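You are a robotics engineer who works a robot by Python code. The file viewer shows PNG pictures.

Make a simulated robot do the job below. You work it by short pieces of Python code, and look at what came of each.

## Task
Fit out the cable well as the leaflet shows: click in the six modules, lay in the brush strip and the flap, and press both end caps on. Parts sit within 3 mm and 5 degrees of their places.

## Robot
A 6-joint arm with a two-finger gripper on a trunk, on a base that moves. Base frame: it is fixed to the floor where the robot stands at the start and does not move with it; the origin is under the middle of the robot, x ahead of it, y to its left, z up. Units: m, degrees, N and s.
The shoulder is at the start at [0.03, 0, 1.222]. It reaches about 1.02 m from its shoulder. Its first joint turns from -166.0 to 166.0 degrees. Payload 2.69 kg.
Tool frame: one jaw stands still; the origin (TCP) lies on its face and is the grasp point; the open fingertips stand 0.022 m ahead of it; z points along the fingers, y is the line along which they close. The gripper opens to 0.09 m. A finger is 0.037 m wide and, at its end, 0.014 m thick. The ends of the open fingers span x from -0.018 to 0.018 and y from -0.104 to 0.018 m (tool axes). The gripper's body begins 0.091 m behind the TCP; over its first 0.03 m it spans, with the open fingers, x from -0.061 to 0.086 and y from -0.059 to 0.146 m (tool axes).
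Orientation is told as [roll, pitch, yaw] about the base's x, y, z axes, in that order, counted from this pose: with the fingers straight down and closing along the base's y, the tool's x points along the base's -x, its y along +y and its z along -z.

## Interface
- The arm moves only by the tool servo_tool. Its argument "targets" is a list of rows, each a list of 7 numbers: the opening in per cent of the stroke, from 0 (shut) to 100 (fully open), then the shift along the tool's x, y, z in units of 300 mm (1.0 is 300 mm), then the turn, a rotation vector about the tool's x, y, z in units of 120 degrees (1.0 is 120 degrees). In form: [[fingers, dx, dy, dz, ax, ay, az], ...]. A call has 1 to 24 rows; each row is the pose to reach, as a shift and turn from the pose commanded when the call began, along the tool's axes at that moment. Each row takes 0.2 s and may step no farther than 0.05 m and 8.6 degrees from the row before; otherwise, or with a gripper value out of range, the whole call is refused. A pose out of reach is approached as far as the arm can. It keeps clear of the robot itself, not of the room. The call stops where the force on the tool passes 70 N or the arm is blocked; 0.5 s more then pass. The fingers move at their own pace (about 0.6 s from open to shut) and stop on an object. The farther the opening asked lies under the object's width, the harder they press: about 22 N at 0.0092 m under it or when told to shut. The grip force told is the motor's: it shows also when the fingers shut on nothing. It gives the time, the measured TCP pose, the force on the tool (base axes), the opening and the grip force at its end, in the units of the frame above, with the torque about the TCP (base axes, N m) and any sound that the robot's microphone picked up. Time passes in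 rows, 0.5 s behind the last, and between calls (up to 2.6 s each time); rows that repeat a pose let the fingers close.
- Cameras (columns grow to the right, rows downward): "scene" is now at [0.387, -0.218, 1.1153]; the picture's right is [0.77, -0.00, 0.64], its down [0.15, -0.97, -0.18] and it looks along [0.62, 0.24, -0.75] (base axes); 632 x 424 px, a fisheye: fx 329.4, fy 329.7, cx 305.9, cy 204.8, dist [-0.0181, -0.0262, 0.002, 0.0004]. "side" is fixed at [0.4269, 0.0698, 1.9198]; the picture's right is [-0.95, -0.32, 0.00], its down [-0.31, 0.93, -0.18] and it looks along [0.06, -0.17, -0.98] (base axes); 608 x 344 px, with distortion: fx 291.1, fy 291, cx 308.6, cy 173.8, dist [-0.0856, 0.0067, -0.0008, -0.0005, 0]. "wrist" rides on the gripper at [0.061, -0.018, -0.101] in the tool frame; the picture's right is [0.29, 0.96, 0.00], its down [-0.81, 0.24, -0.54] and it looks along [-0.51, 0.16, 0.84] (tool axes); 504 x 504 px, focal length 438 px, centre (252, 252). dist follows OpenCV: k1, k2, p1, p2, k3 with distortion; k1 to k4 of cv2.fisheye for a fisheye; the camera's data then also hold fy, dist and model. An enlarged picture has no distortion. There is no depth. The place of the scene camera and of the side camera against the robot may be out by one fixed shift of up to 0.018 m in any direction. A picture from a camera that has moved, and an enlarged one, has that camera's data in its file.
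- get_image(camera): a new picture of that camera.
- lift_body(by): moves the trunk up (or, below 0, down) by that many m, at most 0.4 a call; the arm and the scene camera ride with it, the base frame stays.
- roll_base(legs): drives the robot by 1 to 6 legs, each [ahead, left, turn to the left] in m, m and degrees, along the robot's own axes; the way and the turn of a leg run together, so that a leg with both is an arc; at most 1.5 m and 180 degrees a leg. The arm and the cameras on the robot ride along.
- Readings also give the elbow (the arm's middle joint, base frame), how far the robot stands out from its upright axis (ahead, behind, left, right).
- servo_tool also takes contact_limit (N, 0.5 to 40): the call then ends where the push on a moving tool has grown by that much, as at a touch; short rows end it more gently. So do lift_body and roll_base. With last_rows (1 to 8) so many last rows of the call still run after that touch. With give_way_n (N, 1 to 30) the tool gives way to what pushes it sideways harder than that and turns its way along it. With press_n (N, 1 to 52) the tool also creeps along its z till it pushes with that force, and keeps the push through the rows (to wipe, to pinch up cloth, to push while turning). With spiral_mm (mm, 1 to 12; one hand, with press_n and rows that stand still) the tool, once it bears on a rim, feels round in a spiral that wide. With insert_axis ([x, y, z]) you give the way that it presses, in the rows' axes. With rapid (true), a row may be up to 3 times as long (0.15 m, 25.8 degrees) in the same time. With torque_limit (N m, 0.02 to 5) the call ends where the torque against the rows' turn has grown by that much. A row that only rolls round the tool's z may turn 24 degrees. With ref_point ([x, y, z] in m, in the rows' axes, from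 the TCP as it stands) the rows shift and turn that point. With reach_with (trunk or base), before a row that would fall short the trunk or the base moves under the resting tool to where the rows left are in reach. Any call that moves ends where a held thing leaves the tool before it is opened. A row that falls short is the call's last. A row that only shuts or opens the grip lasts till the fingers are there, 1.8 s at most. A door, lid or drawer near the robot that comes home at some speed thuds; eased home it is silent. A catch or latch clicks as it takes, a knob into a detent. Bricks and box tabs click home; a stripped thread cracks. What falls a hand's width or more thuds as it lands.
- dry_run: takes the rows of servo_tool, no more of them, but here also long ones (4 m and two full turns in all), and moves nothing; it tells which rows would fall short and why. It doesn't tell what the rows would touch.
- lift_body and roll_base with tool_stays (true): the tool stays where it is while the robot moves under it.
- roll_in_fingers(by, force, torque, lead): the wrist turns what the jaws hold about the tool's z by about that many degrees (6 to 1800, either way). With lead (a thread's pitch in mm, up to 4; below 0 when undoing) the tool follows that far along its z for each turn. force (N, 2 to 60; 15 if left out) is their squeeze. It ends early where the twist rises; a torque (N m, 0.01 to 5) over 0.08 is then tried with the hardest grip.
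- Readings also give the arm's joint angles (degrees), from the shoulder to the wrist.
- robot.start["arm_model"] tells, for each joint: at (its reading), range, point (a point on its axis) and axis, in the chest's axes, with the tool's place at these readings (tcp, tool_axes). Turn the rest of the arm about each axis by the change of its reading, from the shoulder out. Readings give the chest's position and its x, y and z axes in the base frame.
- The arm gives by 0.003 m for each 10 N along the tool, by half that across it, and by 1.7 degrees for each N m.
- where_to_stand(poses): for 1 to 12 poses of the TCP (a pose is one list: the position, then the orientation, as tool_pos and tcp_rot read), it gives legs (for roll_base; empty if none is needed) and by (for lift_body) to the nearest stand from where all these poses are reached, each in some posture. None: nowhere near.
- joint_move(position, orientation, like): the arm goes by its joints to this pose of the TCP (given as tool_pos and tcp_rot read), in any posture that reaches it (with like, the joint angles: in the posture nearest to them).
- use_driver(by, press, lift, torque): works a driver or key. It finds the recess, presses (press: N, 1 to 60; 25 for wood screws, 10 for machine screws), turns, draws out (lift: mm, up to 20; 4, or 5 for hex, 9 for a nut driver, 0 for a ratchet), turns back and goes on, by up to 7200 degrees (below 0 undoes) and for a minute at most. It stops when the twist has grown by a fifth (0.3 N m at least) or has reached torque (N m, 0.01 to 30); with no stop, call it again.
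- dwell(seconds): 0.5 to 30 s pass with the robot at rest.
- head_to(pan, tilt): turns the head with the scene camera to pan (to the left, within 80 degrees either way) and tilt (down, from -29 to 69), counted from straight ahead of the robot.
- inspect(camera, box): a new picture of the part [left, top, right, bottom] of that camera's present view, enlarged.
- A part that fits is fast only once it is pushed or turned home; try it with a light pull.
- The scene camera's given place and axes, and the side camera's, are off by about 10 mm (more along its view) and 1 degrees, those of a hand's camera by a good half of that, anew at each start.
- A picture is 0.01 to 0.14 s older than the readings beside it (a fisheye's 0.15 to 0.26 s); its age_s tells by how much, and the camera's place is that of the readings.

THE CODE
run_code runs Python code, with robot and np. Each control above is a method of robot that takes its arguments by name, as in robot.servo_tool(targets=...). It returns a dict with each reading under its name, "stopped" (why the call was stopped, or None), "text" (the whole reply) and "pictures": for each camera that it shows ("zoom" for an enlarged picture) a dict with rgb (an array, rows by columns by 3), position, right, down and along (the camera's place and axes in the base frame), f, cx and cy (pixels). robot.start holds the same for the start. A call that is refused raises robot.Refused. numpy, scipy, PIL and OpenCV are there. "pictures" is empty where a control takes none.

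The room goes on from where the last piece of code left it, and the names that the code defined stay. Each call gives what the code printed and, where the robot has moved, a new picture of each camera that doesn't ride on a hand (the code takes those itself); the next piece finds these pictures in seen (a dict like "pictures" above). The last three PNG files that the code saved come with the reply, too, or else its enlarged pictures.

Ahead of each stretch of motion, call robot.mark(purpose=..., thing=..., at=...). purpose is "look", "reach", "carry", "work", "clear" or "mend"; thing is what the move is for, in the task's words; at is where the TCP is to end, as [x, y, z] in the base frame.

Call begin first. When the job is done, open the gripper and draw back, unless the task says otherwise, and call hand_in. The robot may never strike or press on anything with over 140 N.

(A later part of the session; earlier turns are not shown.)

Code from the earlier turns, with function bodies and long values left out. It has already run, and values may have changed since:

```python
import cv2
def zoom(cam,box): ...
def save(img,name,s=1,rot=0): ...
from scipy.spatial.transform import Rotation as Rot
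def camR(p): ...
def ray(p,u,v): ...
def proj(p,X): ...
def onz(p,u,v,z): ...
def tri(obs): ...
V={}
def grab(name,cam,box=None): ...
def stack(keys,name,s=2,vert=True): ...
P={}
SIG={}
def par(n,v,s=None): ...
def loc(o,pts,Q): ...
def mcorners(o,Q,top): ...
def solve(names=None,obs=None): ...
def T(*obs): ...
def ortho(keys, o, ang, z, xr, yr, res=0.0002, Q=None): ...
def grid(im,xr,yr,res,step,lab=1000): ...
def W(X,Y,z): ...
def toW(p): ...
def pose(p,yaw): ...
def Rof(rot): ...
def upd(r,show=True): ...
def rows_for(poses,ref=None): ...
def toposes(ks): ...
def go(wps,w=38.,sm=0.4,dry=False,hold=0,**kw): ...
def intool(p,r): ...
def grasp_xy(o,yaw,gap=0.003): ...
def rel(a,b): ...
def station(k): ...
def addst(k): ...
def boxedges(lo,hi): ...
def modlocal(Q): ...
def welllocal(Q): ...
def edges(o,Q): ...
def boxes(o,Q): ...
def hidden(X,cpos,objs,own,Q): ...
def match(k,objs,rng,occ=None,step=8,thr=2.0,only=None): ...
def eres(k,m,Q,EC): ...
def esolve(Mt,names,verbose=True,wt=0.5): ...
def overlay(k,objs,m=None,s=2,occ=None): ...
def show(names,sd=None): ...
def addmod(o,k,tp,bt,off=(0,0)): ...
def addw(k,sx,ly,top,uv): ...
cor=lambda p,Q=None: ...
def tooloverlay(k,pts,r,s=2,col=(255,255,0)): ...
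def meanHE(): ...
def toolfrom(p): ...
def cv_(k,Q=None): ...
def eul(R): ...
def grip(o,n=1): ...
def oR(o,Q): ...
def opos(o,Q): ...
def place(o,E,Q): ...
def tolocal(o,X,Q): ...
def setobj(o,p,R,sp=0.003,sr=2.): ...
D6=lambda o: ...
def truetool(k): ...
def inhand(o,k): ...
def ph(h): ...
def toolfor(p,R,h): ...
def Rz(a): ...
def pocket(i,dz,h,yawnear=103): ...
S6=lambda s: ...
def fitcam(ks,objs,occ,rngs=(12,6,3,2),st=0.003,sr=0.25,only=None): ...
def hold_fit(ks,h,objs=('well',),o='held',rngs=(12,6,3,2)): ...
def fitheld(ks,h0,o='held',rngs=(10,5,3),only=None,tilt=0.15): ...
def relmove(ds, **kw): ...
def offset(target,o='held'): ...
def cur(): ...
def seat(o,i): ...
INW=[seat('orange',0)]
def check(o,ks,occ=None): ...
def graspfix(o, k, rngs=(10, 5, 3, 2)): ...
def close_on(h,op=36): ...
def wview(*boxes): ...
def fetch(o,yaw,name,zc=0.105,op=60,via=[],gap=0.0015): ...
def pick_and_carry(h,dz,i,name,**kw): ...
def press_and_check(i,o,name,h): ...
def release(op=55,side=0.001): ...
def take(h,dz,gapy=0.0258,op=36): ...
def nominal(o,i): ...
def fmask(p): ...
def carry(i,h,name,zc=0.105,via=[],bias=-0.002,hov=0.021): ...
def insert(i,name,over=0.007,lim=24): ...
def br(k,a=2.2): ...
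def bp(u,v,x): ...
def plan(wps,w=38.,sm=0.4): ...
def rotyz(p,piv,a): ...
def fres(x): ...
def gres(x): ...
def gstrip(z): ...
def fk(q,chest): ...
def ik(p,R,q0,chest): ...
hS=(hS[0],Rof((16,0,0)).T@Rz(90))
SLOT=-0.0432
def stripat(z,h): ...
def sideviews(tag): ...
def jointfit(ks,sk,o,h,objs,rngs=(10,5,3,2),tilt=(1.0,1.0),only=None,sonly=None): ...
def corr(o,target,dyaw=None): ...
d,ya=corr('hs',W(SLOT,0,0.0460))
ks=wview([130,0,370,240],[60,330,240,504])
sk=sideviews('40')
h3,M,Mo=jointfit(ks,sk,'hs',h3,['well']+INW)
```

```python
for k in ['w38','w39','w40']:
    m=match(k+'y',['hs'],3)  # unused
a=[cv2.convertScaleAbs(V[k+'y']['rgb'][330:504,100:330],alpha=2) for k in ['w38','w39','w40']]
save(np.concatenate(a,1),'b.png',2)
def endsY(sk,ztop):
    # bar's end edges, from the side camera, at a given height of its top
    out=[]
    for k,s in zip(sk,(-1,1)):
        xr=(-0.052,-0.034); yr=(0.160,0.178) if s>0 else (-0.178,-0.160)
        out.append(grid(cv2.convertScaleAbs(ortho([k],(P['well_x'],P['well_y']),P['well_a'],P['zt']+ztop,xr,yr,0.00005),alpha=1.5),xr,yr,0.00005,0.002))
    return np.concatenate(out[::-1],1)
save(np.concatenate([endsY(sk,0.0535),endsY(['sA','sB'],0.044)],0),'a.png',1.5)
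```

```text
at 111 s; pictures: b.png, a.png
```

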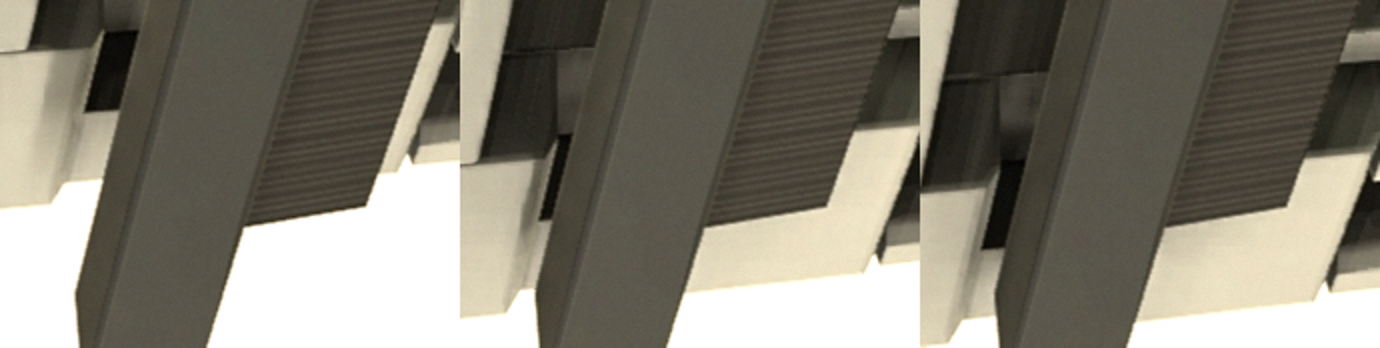

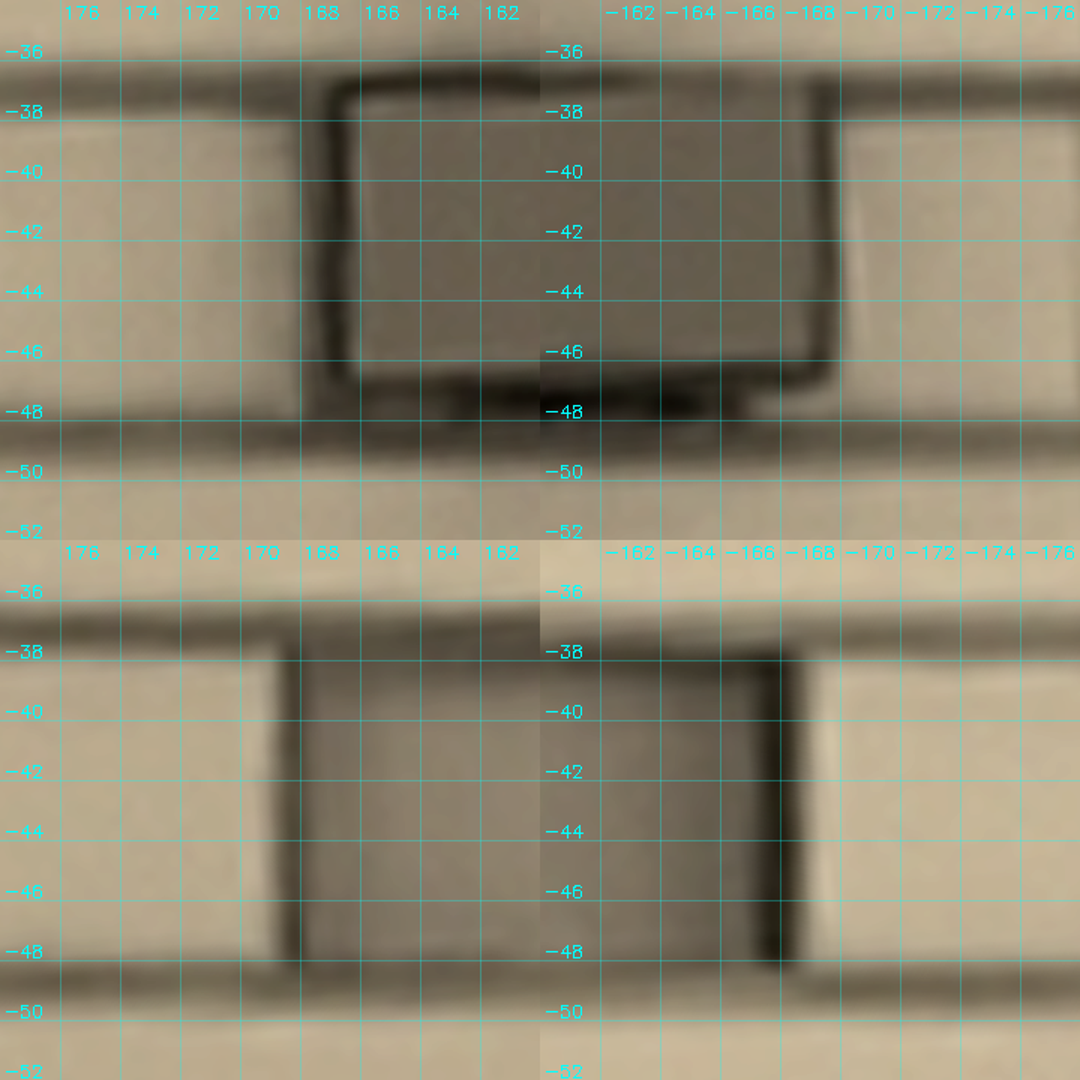

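```python
Xw=W(1,0,0)-W(0,0,0);Yw=W(0,1,0)-W(0,0,0)
hS=(np.array([0.0004,-0.0161,0.0190]),Rof((17.5,0,0)).T@Rz(90))
d=Xw*-0.0008+[0,0,-0.0005]
r=relmove([(d,None,-0.45*Xw),(d,None,-0.9*Xw)],contact_limit=4)
ks=wview([130,0,370,240],[60,330,240,504]); sk=sideviews('41')
h3,M,Mo=jointfit(ks,sk,'hs',hS,['well']+INW,tilt=(0.1,1))
print('ends',[(toW(place('hs',np.array([[0,s*P['sl'],0]]),P)[0])*1000).round(2) for s in (1,-1)])
save(np.concatenate([V[k]['rgb'][:,250:560] for k in sk],1),'a.png',2.5)
save(cv2.convertScaleAbs(V[ks[2]]['rgb'],alpha=1.8),'b.png',1.5)
```

```text
t 111.5 pos [0.4313, 0.012, 0.8192] rot [15.7, -0.7, -76.6] F [-0.6, -0.5, -0.1] T [-0.03, 0.01, 0.02] w 0.0182 22.0 stop None j [-52.5, 11.7, 0.0, 135.5, -27.2, 23.3, 153.6]
  >> ["joints allow a turn about the tool's z of: [20.0, -320.0]"]
{'w41': (141, 0.19), 'w41z': (64, 0.37), 'w41y': (106, 0.36)}
w41_tx -1.58±0.27 | w41_ty -0.97±0.36 | w41_tz -1.20±0.17 | w41_rx -0.04±0.10 | w41_ry 0.15±0.09 | w41_rz -0.01±0.06
{'s41A': (82, 0.18), 's41B': (89, 0.22)}
{'w41': (62, 0.12), 'w41z': (23, 0.29), 'w41y': (61, 0.35), 's41A': (49, 0.7), 's41B': (44, 0.41)}
in well mm [-42.96  -2.01  44.89] rot [-0.75  2.91  0.03] sd [np.float64(0.12), np.float64(0.24), np.float64(0.24), np.float64(0.04), np.float64(0.08), np.float64(0.65)]
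in hand mm [  0.33 -16.21  18.74] axes [[0.001, 1.0, 0.0], [0.947, -0.001, 0.321], [0.321, -0.0, -0.947]]
ends [array([-43.15, 166.33,  42.7 ]), array([ -42.77, -170.35,   47.09])]
at 112 s; pictures: scene, side, a.png, b.png
```

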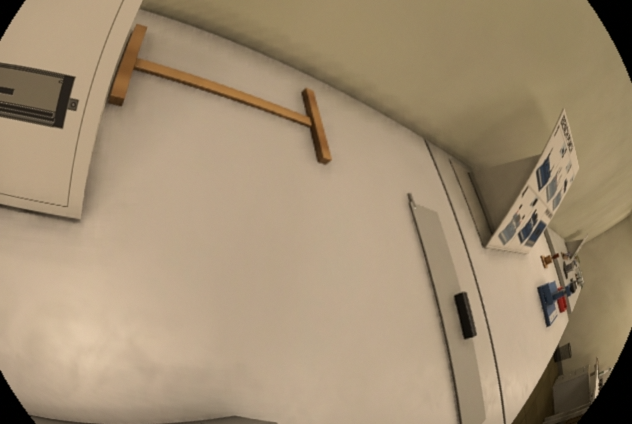

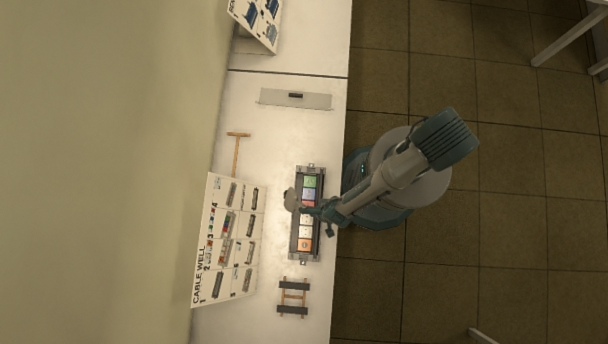

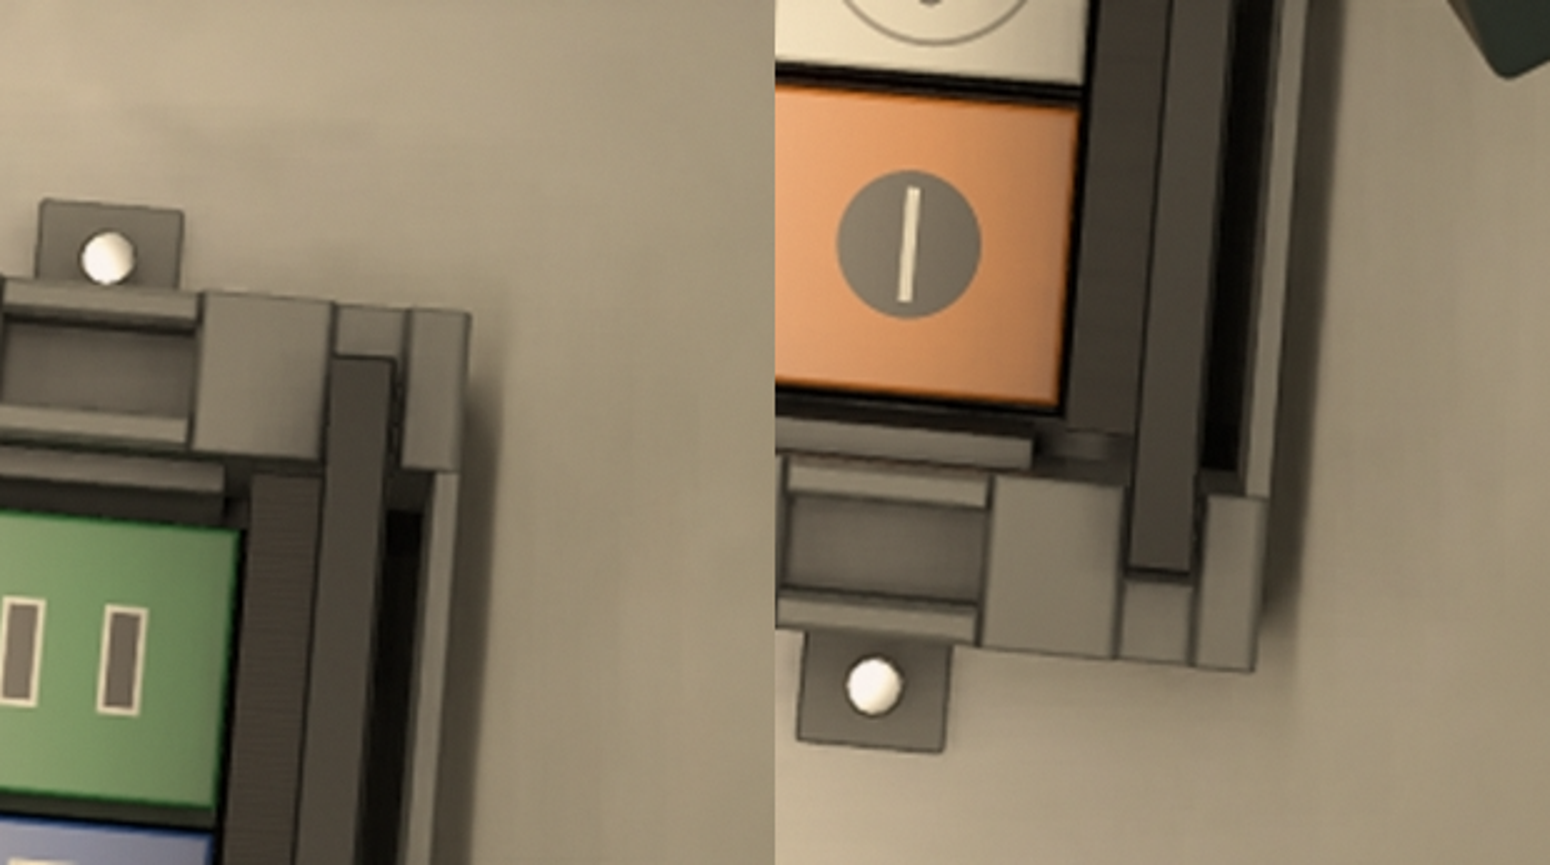

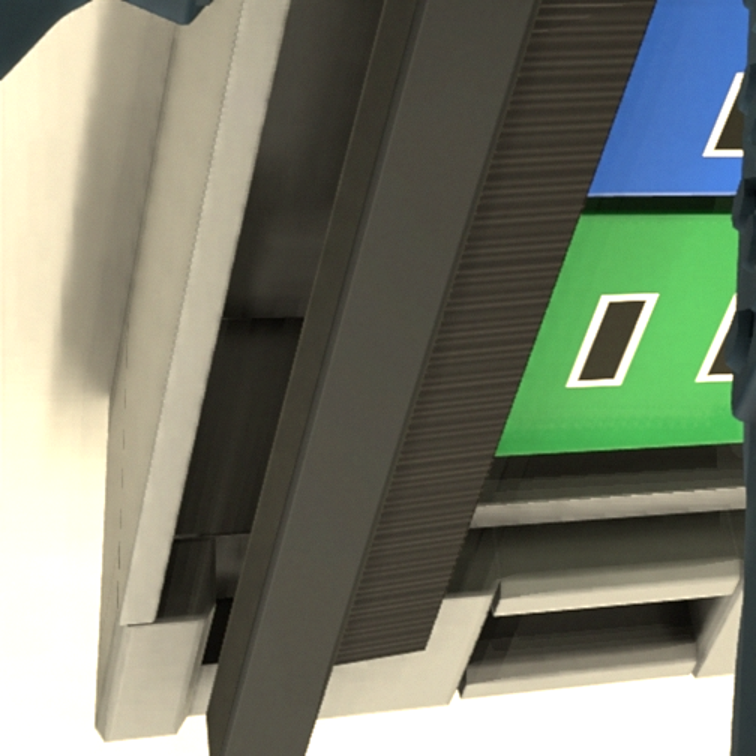

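```python
r=relmove([(Yw*y+[0,0,-0.0009],None,-0.12*Xw) for y in (0.0006,0.0014,0.002,0.0026,0.0032,0.0038)],contact_limit=3)
ks=wview([130,0,370,240],[60,330,240,504]); sk=sideviews('42')
h3,M,Mo=jointfit(ks,sk,'hs',hS,['well']+INW,tilt=(0.1,1))
print('ends',[(toW(place('hs',np.array([[0,s*P['sl'],0]]),P)[0])*1000).round(2) for s in (1,-1)])
save(np.concatenate([V[k]['rgb'][:,250:560] for k in sk],1),'a.png',2.5)
save(cv2.convertScaleAbs(V[ks[2]]['rgb'],alpha=1.8),'b.png',1.5)
```

```text
t 112.5 pos [0.4322, 0.0123, 0.8176] rot [15.6, -0.6, -76.7] F [0.0, 0.4, 1.1] T [0.03, 0.05, -0.01] w 0.0182 21.9 stop stopped in row 2: the force on the tool changed by as much as was asked; the commanded pose now lies on the row's line, as far along as the tool got j [-52.5, 11.7, 0.0, 135.5, -27.3, 23.2, 153.8]
  >> ["joints allow a turn about the tool's z of: [10.0, -330.0]", "stopped in row 2: the force on the tool changed by as much as was asked; the commanded pose now lies on the row's line, as far along as the tool got"]
{'w42': (131, 0.17), 'w42z': (64, 0.42), 'w42y': (107, 0.35)}
w42_tx -1.50±0.27 | w42_ty -1.06±0.37 | w42_tz -1.10±0.18 | w42_rx -0.06±0.10 | w42_ry 0.13±0.09 | w42_rz -0.01±0.06
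{'s42A': (78, 0.22), 's42B': (88, 0.25)}
{'w42': (68, 0.13), 'w42z': (24, 0.29), 'w42y': (61, 0.37), 's42A': (43, 0.53), 's42B': (42, 0.32)}
in well mm [-43.24  -1.91  44.09] rot [-0.71  3.07 -0.05] sd [np.float64(0.12), np.float64(0.23), np.float64(0.24), np.float64(0.04), np.float64(0.08), np.float64(0.64)]
in hand mm [  0.24 -16.23  18.85] axes [[0.001, 1.0, 0.0], [0.946, -0.001, 0.323], [0.323, -0.0, -0.946]]
ends [array([-43.22, 166.42,  42.  ]), array([ -43.26, -170.25,   46.19])]
at 112 s; pictures: scene, side, a.png, b.png
```

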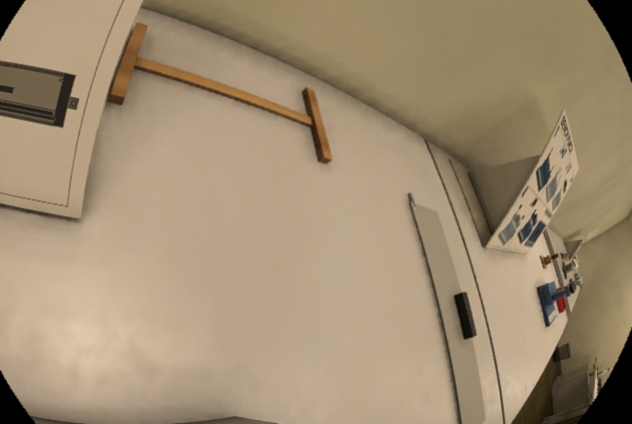

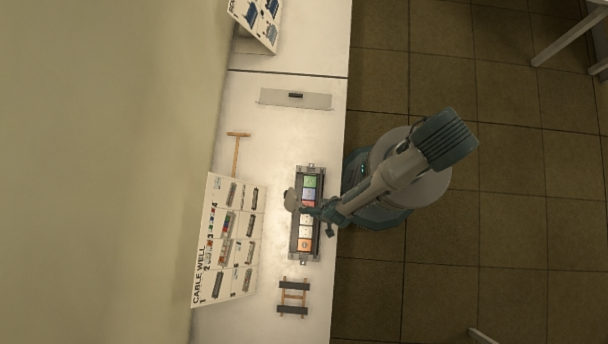

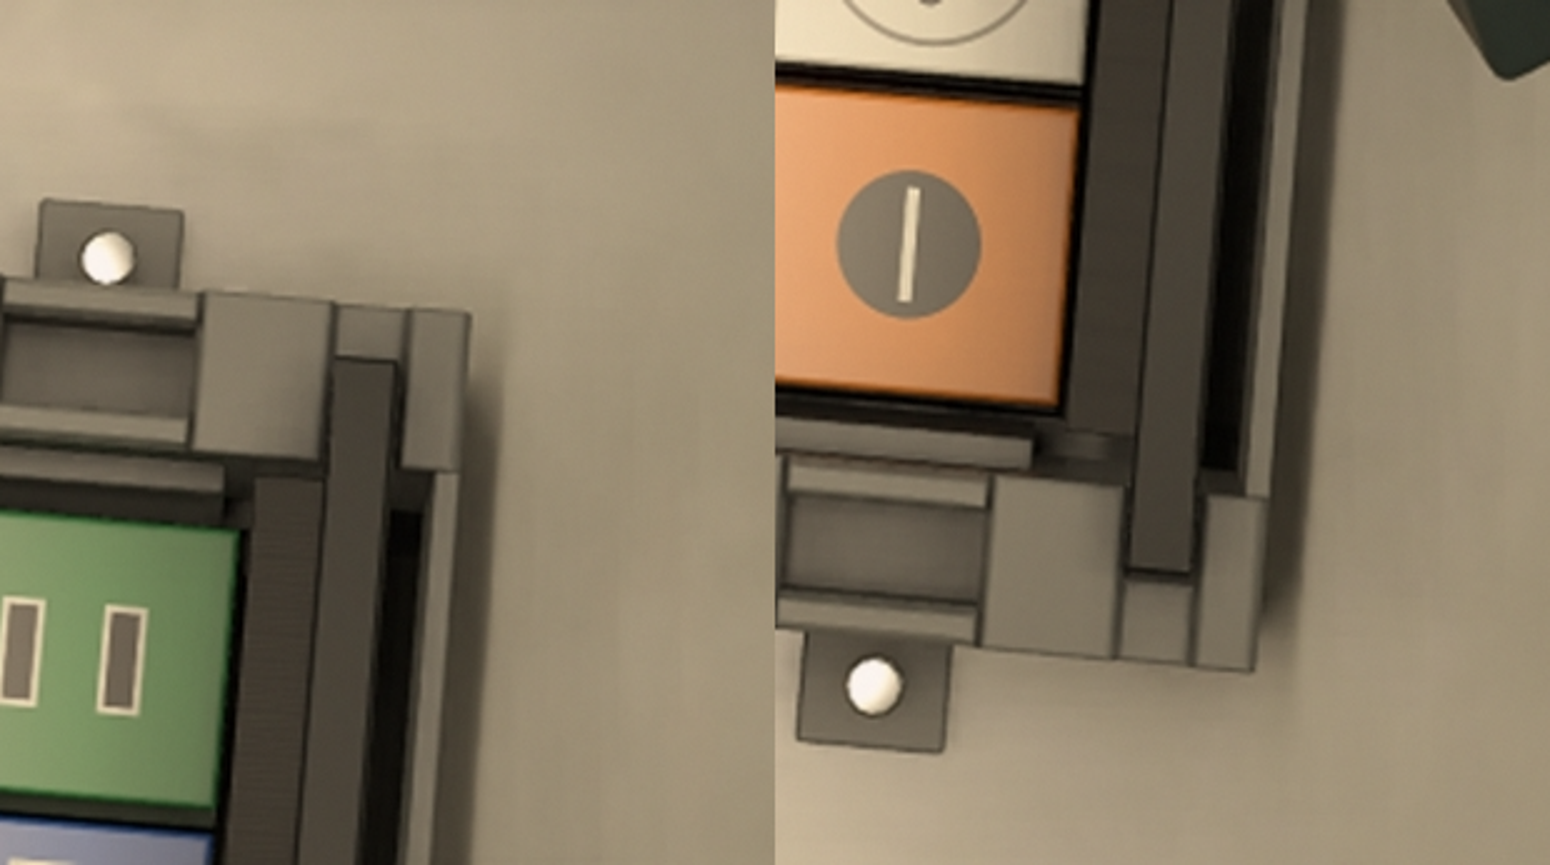

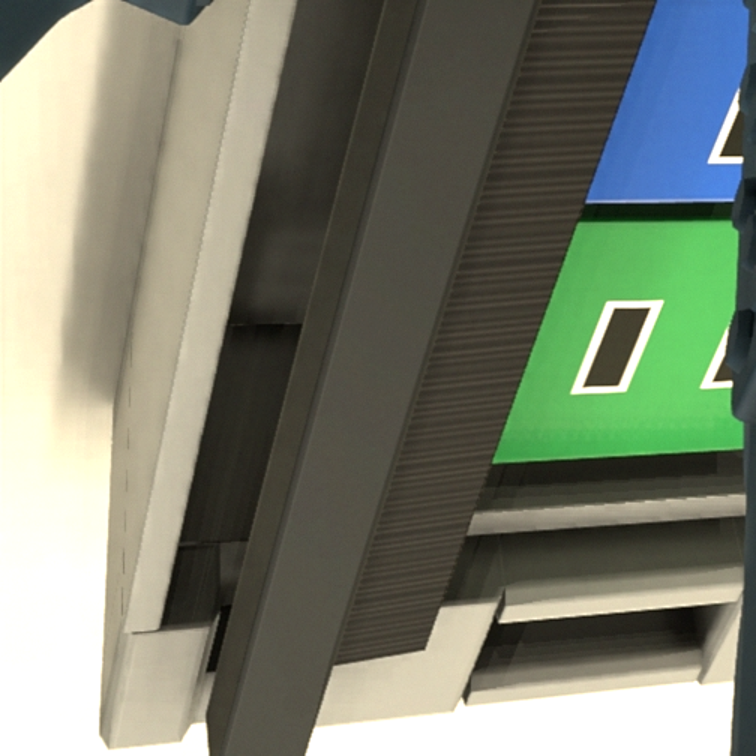

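```python
r=relmove([(Yw*y+[0,0,0.0006],None,-0.15*Xw) for y in (0.0006,0.0014,0.0021,0.0027,0.0032)],contact_limit=5)
ks=wview([130,0,370,240],[60,330,240,504]); sk=sideviews('43')
h3,M,Mo=jointfit(ks,sk,'hs',hS,['well']+INW,tilt=(0.1,1))
print('ends',[(toW(place('hs',np.array([[0,s*P['sl'],0]]),P)[0])*1000).round(2) for s in (1,-1)])
save(np.concatenate([V[k]['rgb'][:,250:560] for k in sk],1),'a.png',2.5)
```

```text
t 113.9 pos [0.4295, 0.0139, 0.817] rot [15.9, -1.3, -76.8] F [1.3, 1.3, 1.0] T [0.04, -0.04, -0.1] w 0.0182 22.4 stop stopped in row 4: the force on the tool changed by as much as was asked; the commanded pose now lies on the row's line, as far along as the tool got j [-53.2, 11.8, 0.0, 135.5, -28.8, 23.8, 155.8]
  >> ["joints allow a turn about the tool's z of: [10.0, -330.0]", "stopped in row 4: the force on the tool changed by as much as was asked; the commanded pose now lies on the row's line, as far along as the tool got"]
{'w43': (142, 0.19), 'w43z': (65, 0.5), 'w43y': (102, 0.32)}
w43_tx -2.22±0.26 | w43_ty -1.67±0.37 | w43_tz -0.82±0.18 | w43_rx 0.03±0.10 | w43_ry 0.16±0.08 | w43_rz 0.01±0.06
{'s43A': (94, 0.17), 's43B': (110, 0.22)}
{'w43': (66, 0.14), 'w43z': (24, 0.38), 'w43y': (58, 0.44), 's43A': (51, 0.63), 's43B': (50, 0.2)}
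in well mm [-44.21  -0.72  44.56] rot [-1.31  2.58 -0.3 ] sd [np.float64(0.11), np.float64(0.23), np.float64(0.23), np.float64(0.03), np.float64(0.08), np.float64(0.64)]
in hand mm [  0.52 -16.21  18.66] axes [[0.001, 1.0, 0.0], [0.948, -0.001, 0.319], [0.319, 0.0, -0.948]]
ends [array([-43.51, 167.59,  40.72]), array([ -44.91, -169.03,   48.4 ])]
at 114 s; pictures: scene, side, a.png
```

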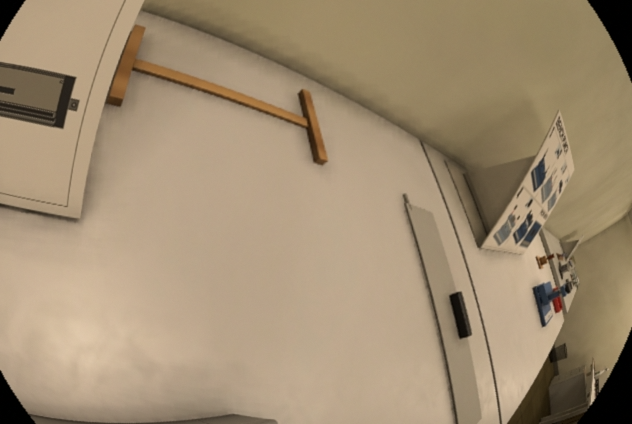

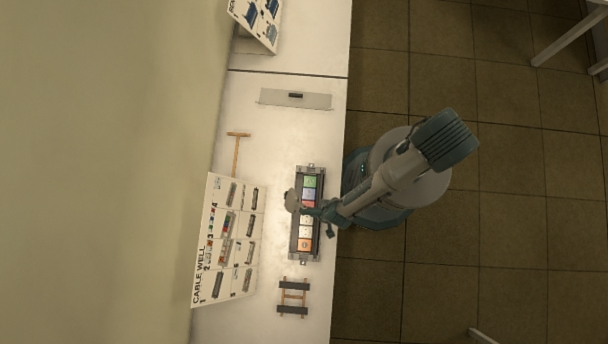

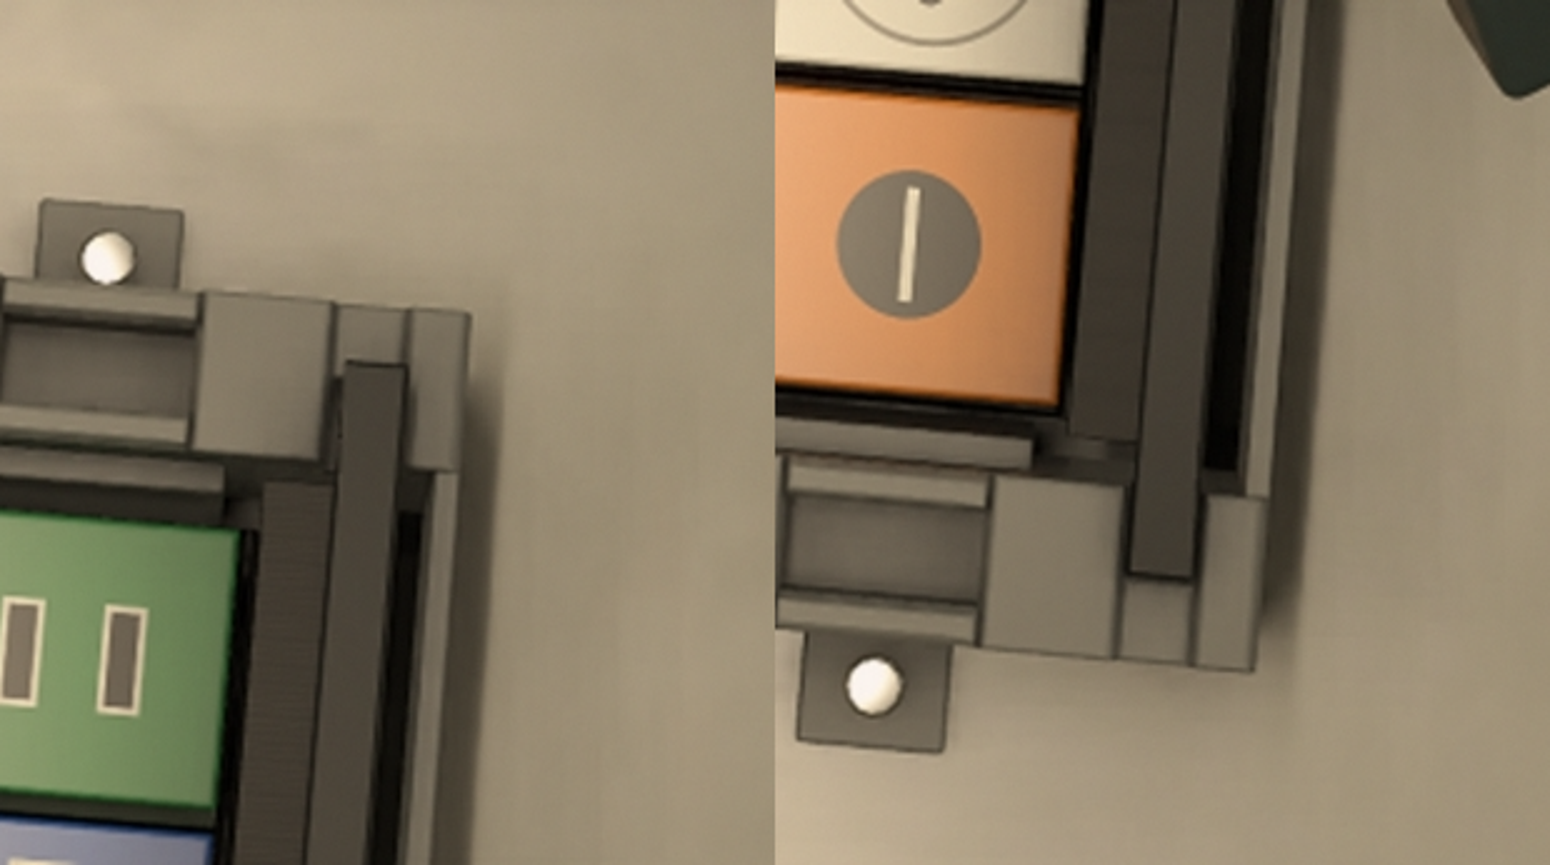

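```python
d=Yw*0.0013+Xw*0.0009+[0,0,0.0001]; rv=0.75*Xw+np.array([0,0,0.27])
r=relmove([(d*0.6,None,rv*0.4),(d,None,rv),(d,None,rv)])
ks=wview([130,0,370,240],[60,330,240,504]); sk=sideviews('44')
h3,M,Mo=jointfit(ks,sk,'hs',hS,['well']+INW,tilt=(0.1,1))
print('ends',[(toW(place('hs',np.array([[0,s*P['sl'],0]]),P)[0])*1000).round(2) for s in (1,-1)])
save(np.concatenate([V[k]['rgb'][:,250:560] for k in sk],1),'a.png',2.5)
save(cv2.convertScaleAbs(V[ks[2]]['rgb'],alpha=1.8),'b.png',1.5)
```

```text
t 114.8 pos [0.4298, 0.0151, 0.818] rot [15.9, -0.2, -76.8] F [0.0, 0.1, -0.6] T [0.0, -0.02, 0.01] w 0.0182 22.0 stop None j [-52.8, 11.7, 0.0, 135.4, -27.5, 22.9, 154.4]
  >> ["joints allow a turn about the tool's z of: [20.0, -320.0]"]
{'w44': (128, 0.16), 'w44z': (55, 0.37), 'w44y': (103, 0.4)}
w44_tx -2.09±0.27 | w44_ty -0.85±0.36 | w44_tz -1.78±0.19 | w44_rx -0.16±0.10 | w44_ry 0.16±0.09 | w44_rz -0.03±0.06
{'s44A': (81, 0.18), 's44B': (89, 0.21)}
{'w44': (61, 0.14), 'w44z': (26, 0.31), 'w44y': (61, 0.37), 's44A': (44, 0.67), 's44B': (51, 0.26)}
in well mm [-42.84   1.39  44.85] rot [-0.28  2.84 -0.07] sd [np.float64(0.12), np.float64(0.21), np.float64(0.23), np.float64(0.04), np.float64(0.08), np.float64(0.63)]
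in hand mm [  0.14 -16.21  18.85] axes [[0.001, 1.0, 0.0], [0.946, -0.001, 0.324], [0.324, 0.0, -0.946]]
ends [array([-42.66, 169.74,  44.02]), array([ -43.02, -166.95,   45.67])]
at 115 s; pictures: scene, side, a.png, b.png
```

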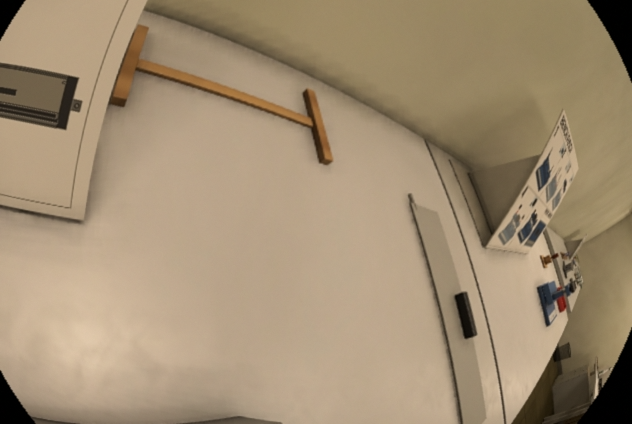

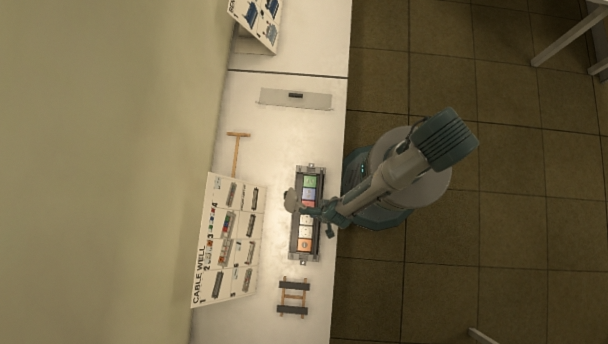

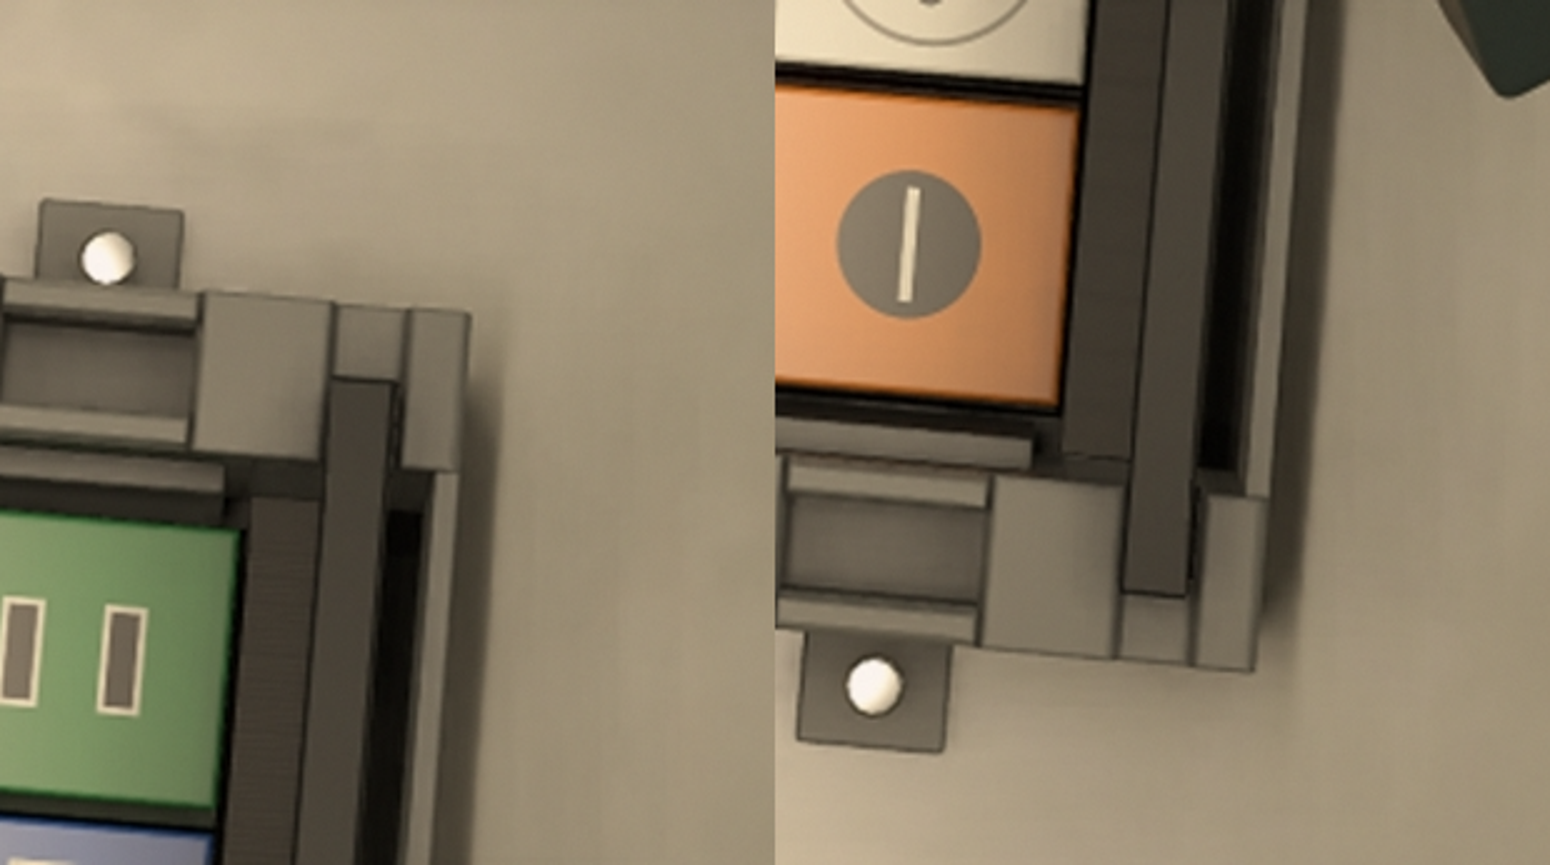

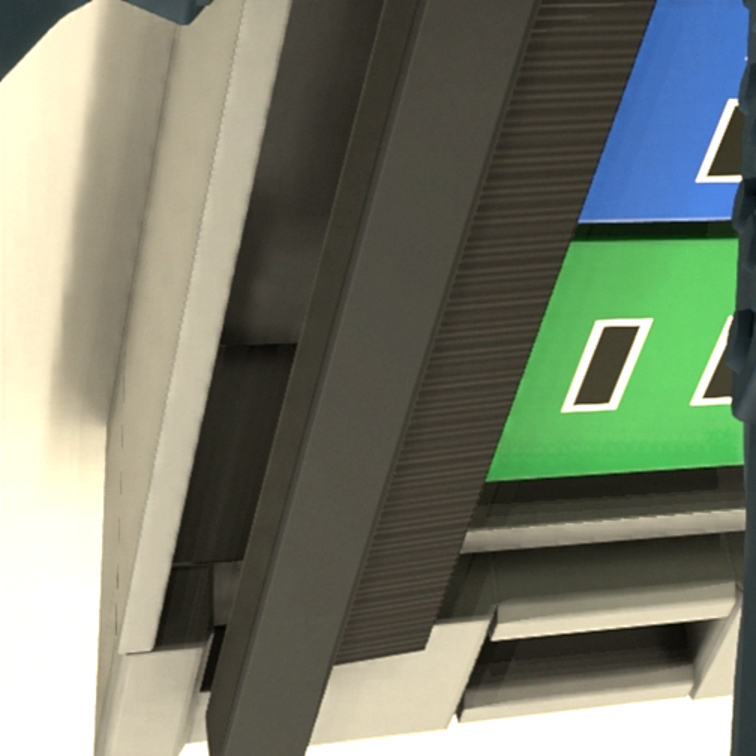

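```python
rv=1.35*Xw; dx=-0.0002*Xw
r=relmove([(dx,None,rv*0.6),(dx,None,rv),(dx,None,rv),(dx-Yw*0.0012,None,rv),(dx-Yw*0.0024,None,rv),(dx-Yw*0.0029,None,rv),(dx-Yw*0.0029,None,rv)])
ks=wview([130,0,370,240],[60,330,240,504]); sk=sideviews('45')
h3,M,Mo=jointfit(ks,sk,'hs',hS,['well']+INW,tilt=(0.1,1))
print('ends',[(toW(place('hs',np.array([[0,s*P['sl'],0]]),P)[0])*1000).round(2) for s in (1,-1)])
save(np.concatenate([V[k]['rgb'][:,250:560] for k in sk],1),'a.png',2.5)
save(cv2.convertScaleAbs(V[ks[2]]['rgb'],alpha=1.8),'b.png',1.5)
```

```text
t 116.3 pos [0.4319, 0.0133, 0.8175] rot [15.9, 1.0, -76.8] F [-1.9, 2.2, -0.3] T [0.0, 0.0, -0.12] w 0.0182 22.4 stop None j [-51.7, 11.3, 0.0, 136.2, -25.9, 21.2, 152.4]
  >> ["joints allow a turn about the tool's z of: [20.0, -320.0]"]
{'w45': (134, 0.15), 'w45z': (64, 0.45), 'w45y': (94, 0.29)}
w45_tx -1.52±0.28 | w45_ty -2.06±0.37 | w45_tz -0.93±0.18 | w45_rx -0.01±0.10 | w45_ry 0.15±0.09 | w45_rz 0.00±0.06
{'s45A': (85, 0.16), 's45B': (92, 0.21)}
{'w45': (61, 0.16), 'w45z': (25, 0.12), 'w45y': (56, 0.37), 's45A': (44, 0.74), 's45B': (49, 0.7)}
in well mm [-42.05  -0.68  43.98] rot [ 0.96  2.6  -0.2 ] sd [np.float64(0.13), np.float64(0.2), np.float64(0.26), np.float64(0.04), np.float64(0.08), np.float64(0.67)]
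in hand mm [  0.02 -16.17  18.88] axes [[-0.001, 1.0, 0.001], [0.948, 0.0, 0.319], [0.319, 0.001, -0.948]]
ends [array([-41.33, 167.65,  46.81]), array([ -42.77, -169.  ,   41.16])]
at 116 s; pictures: scene, side, a.png, b.png
```

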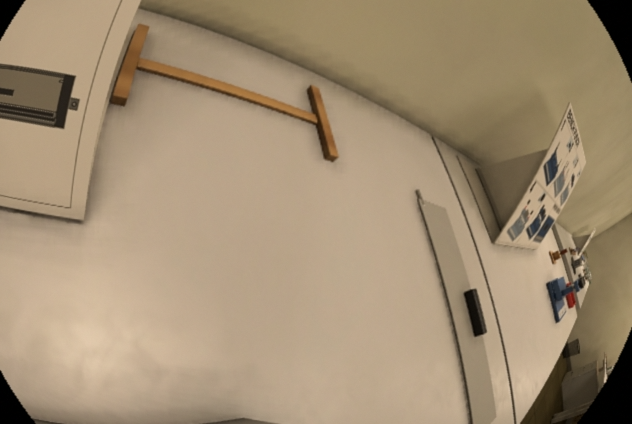

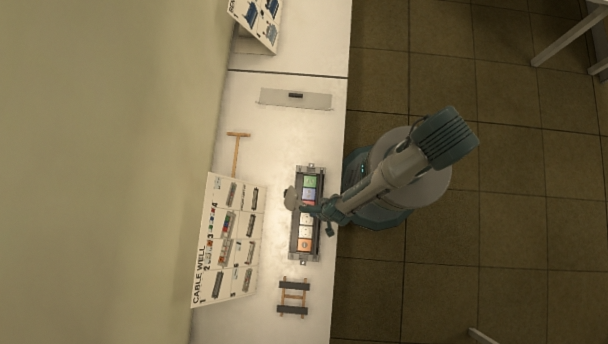

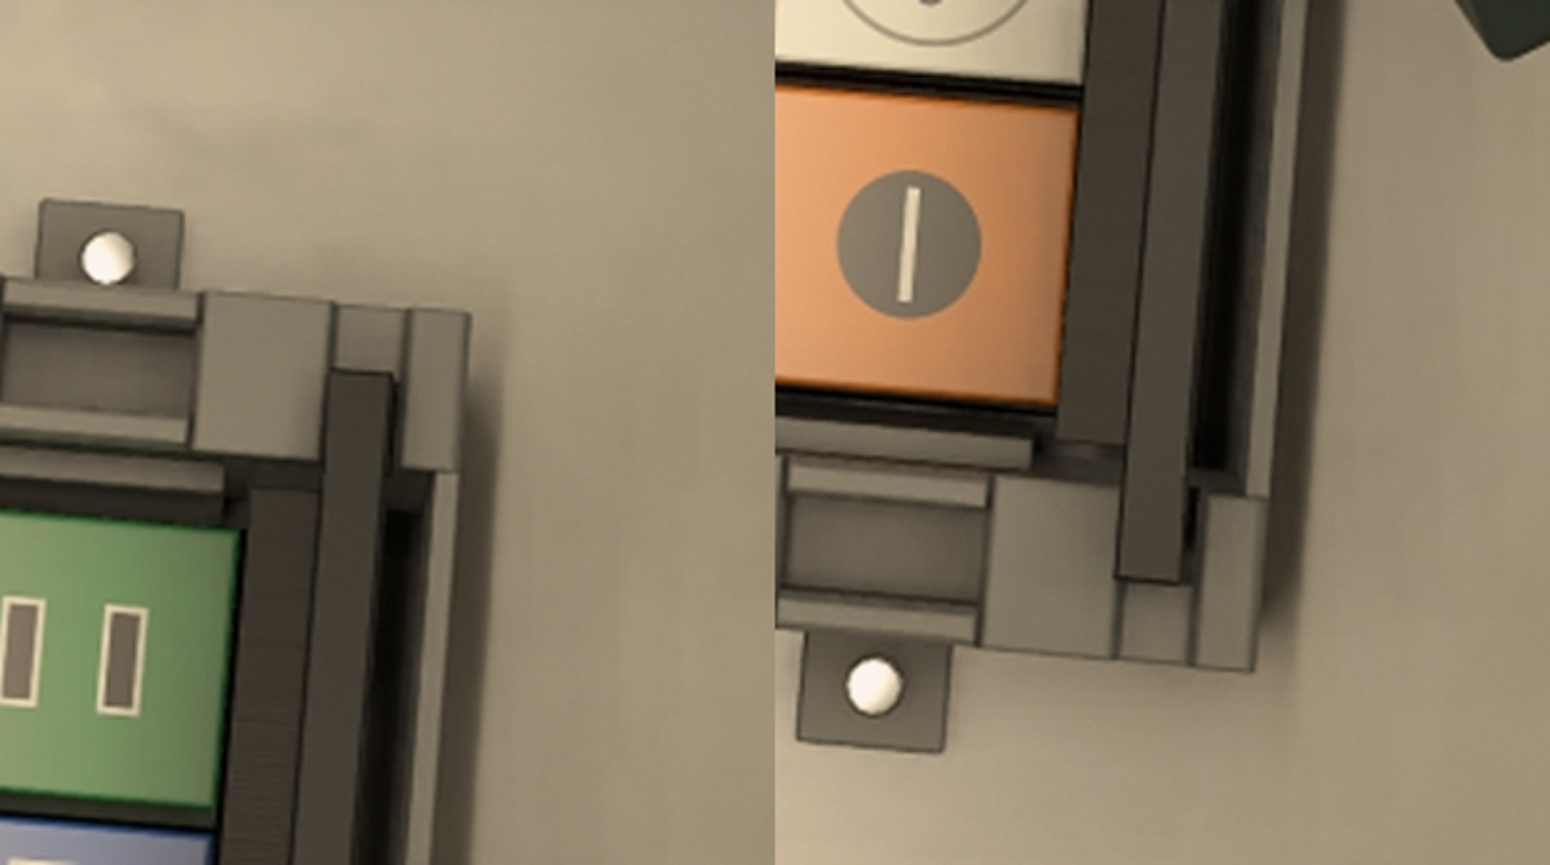

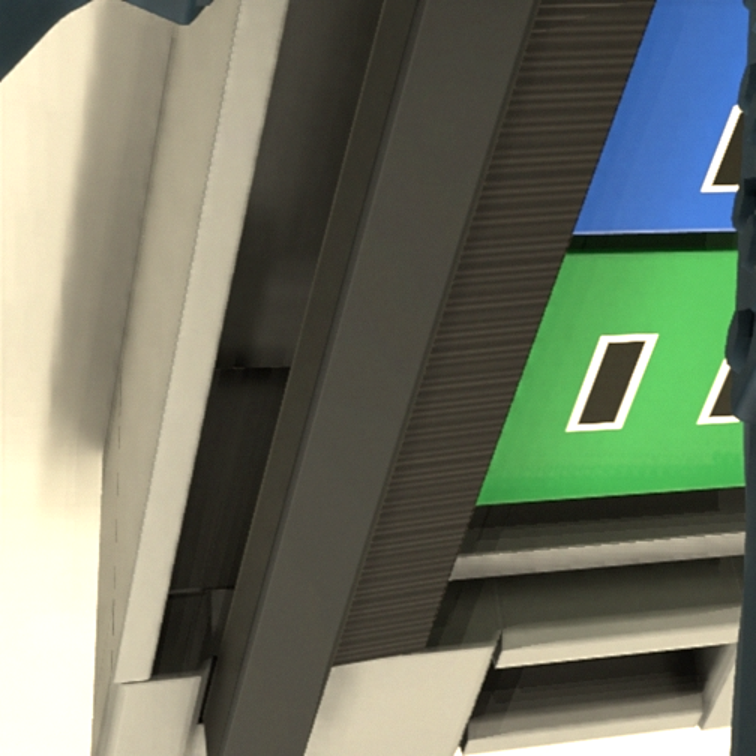

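```python
d=-0.0012*Xw-0.0001*Yw
r=relmove([(d,None,-0.15*Xw)])
ks=wview([130,0,370,240],[60,330,240,504]); sk=sideviews('46')
h3,M,Mo=jointfit(ks,sk,'hs',hS,['well']+INW,tilt=(0.1,1))
print('ends',[(toW(place('hs',np.array([[0,s*P['sl'],0]]),P)[0])*1000).round(2) for s in (1,-1)])
save(np.concatenate([V[k]['rgb'][:,250:560] for k in sk],1),'a.png',2.5)
```

```text
t 116.7 pos [0.431, 0.0133, 0.8174] rot [16.0, 1.2, -76.6] F [0.4, 3.0, 0.8] T [0.11, 0.0, 0.01] w 0.0182 21.9 stop None j [-51.8, 11.2, 0.0, 136.4, -26.2, 20.9, 152.5]
  >> ["joints allow a turn about the tool's z of: [20.0, -320.0]"]
{'w46': (138, 0.18), 'w46z': (61, 0.42), 'w46y': (88, 0.28)}
w46_tx -2.27±0.28 | w46_ty -1.62±0.36 | w46_tz -0.16±0.18 | w46_rx -0.14±0.10 | w46_ry 0.06±0.09 | w46_rz 0.01±0.06
{'s46A': (82, 0.19), 's46B': (92, 0.21)}
{'w46': (59, 0.16), 'w46z': (23, 0.11), 'w46y': (52, 0.38), 's46A': (45, 0.55), 's46B': (48, 0.23)}
in well mm [-42.7   -0.59  44.18] rot [1.05 2.4  0.02] sd [np.float64(0.12), np.float64(0.22), np.float64(0.25), np.float64(0.04), np.float64(0.08), np.float64(0.68)]
in hand mm [  0.11 -16.14  18.88] axes [[-0.001, 1.0, 0.001], [0.948, 0.0, 0.318], [0.318, 0.001, -0.948]]
ends [array([-42.62, 167.73,  47.25]), array([ -42.79, -168.91,   41.11])]
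at 117 s; pictures: scene, side, a.png
```

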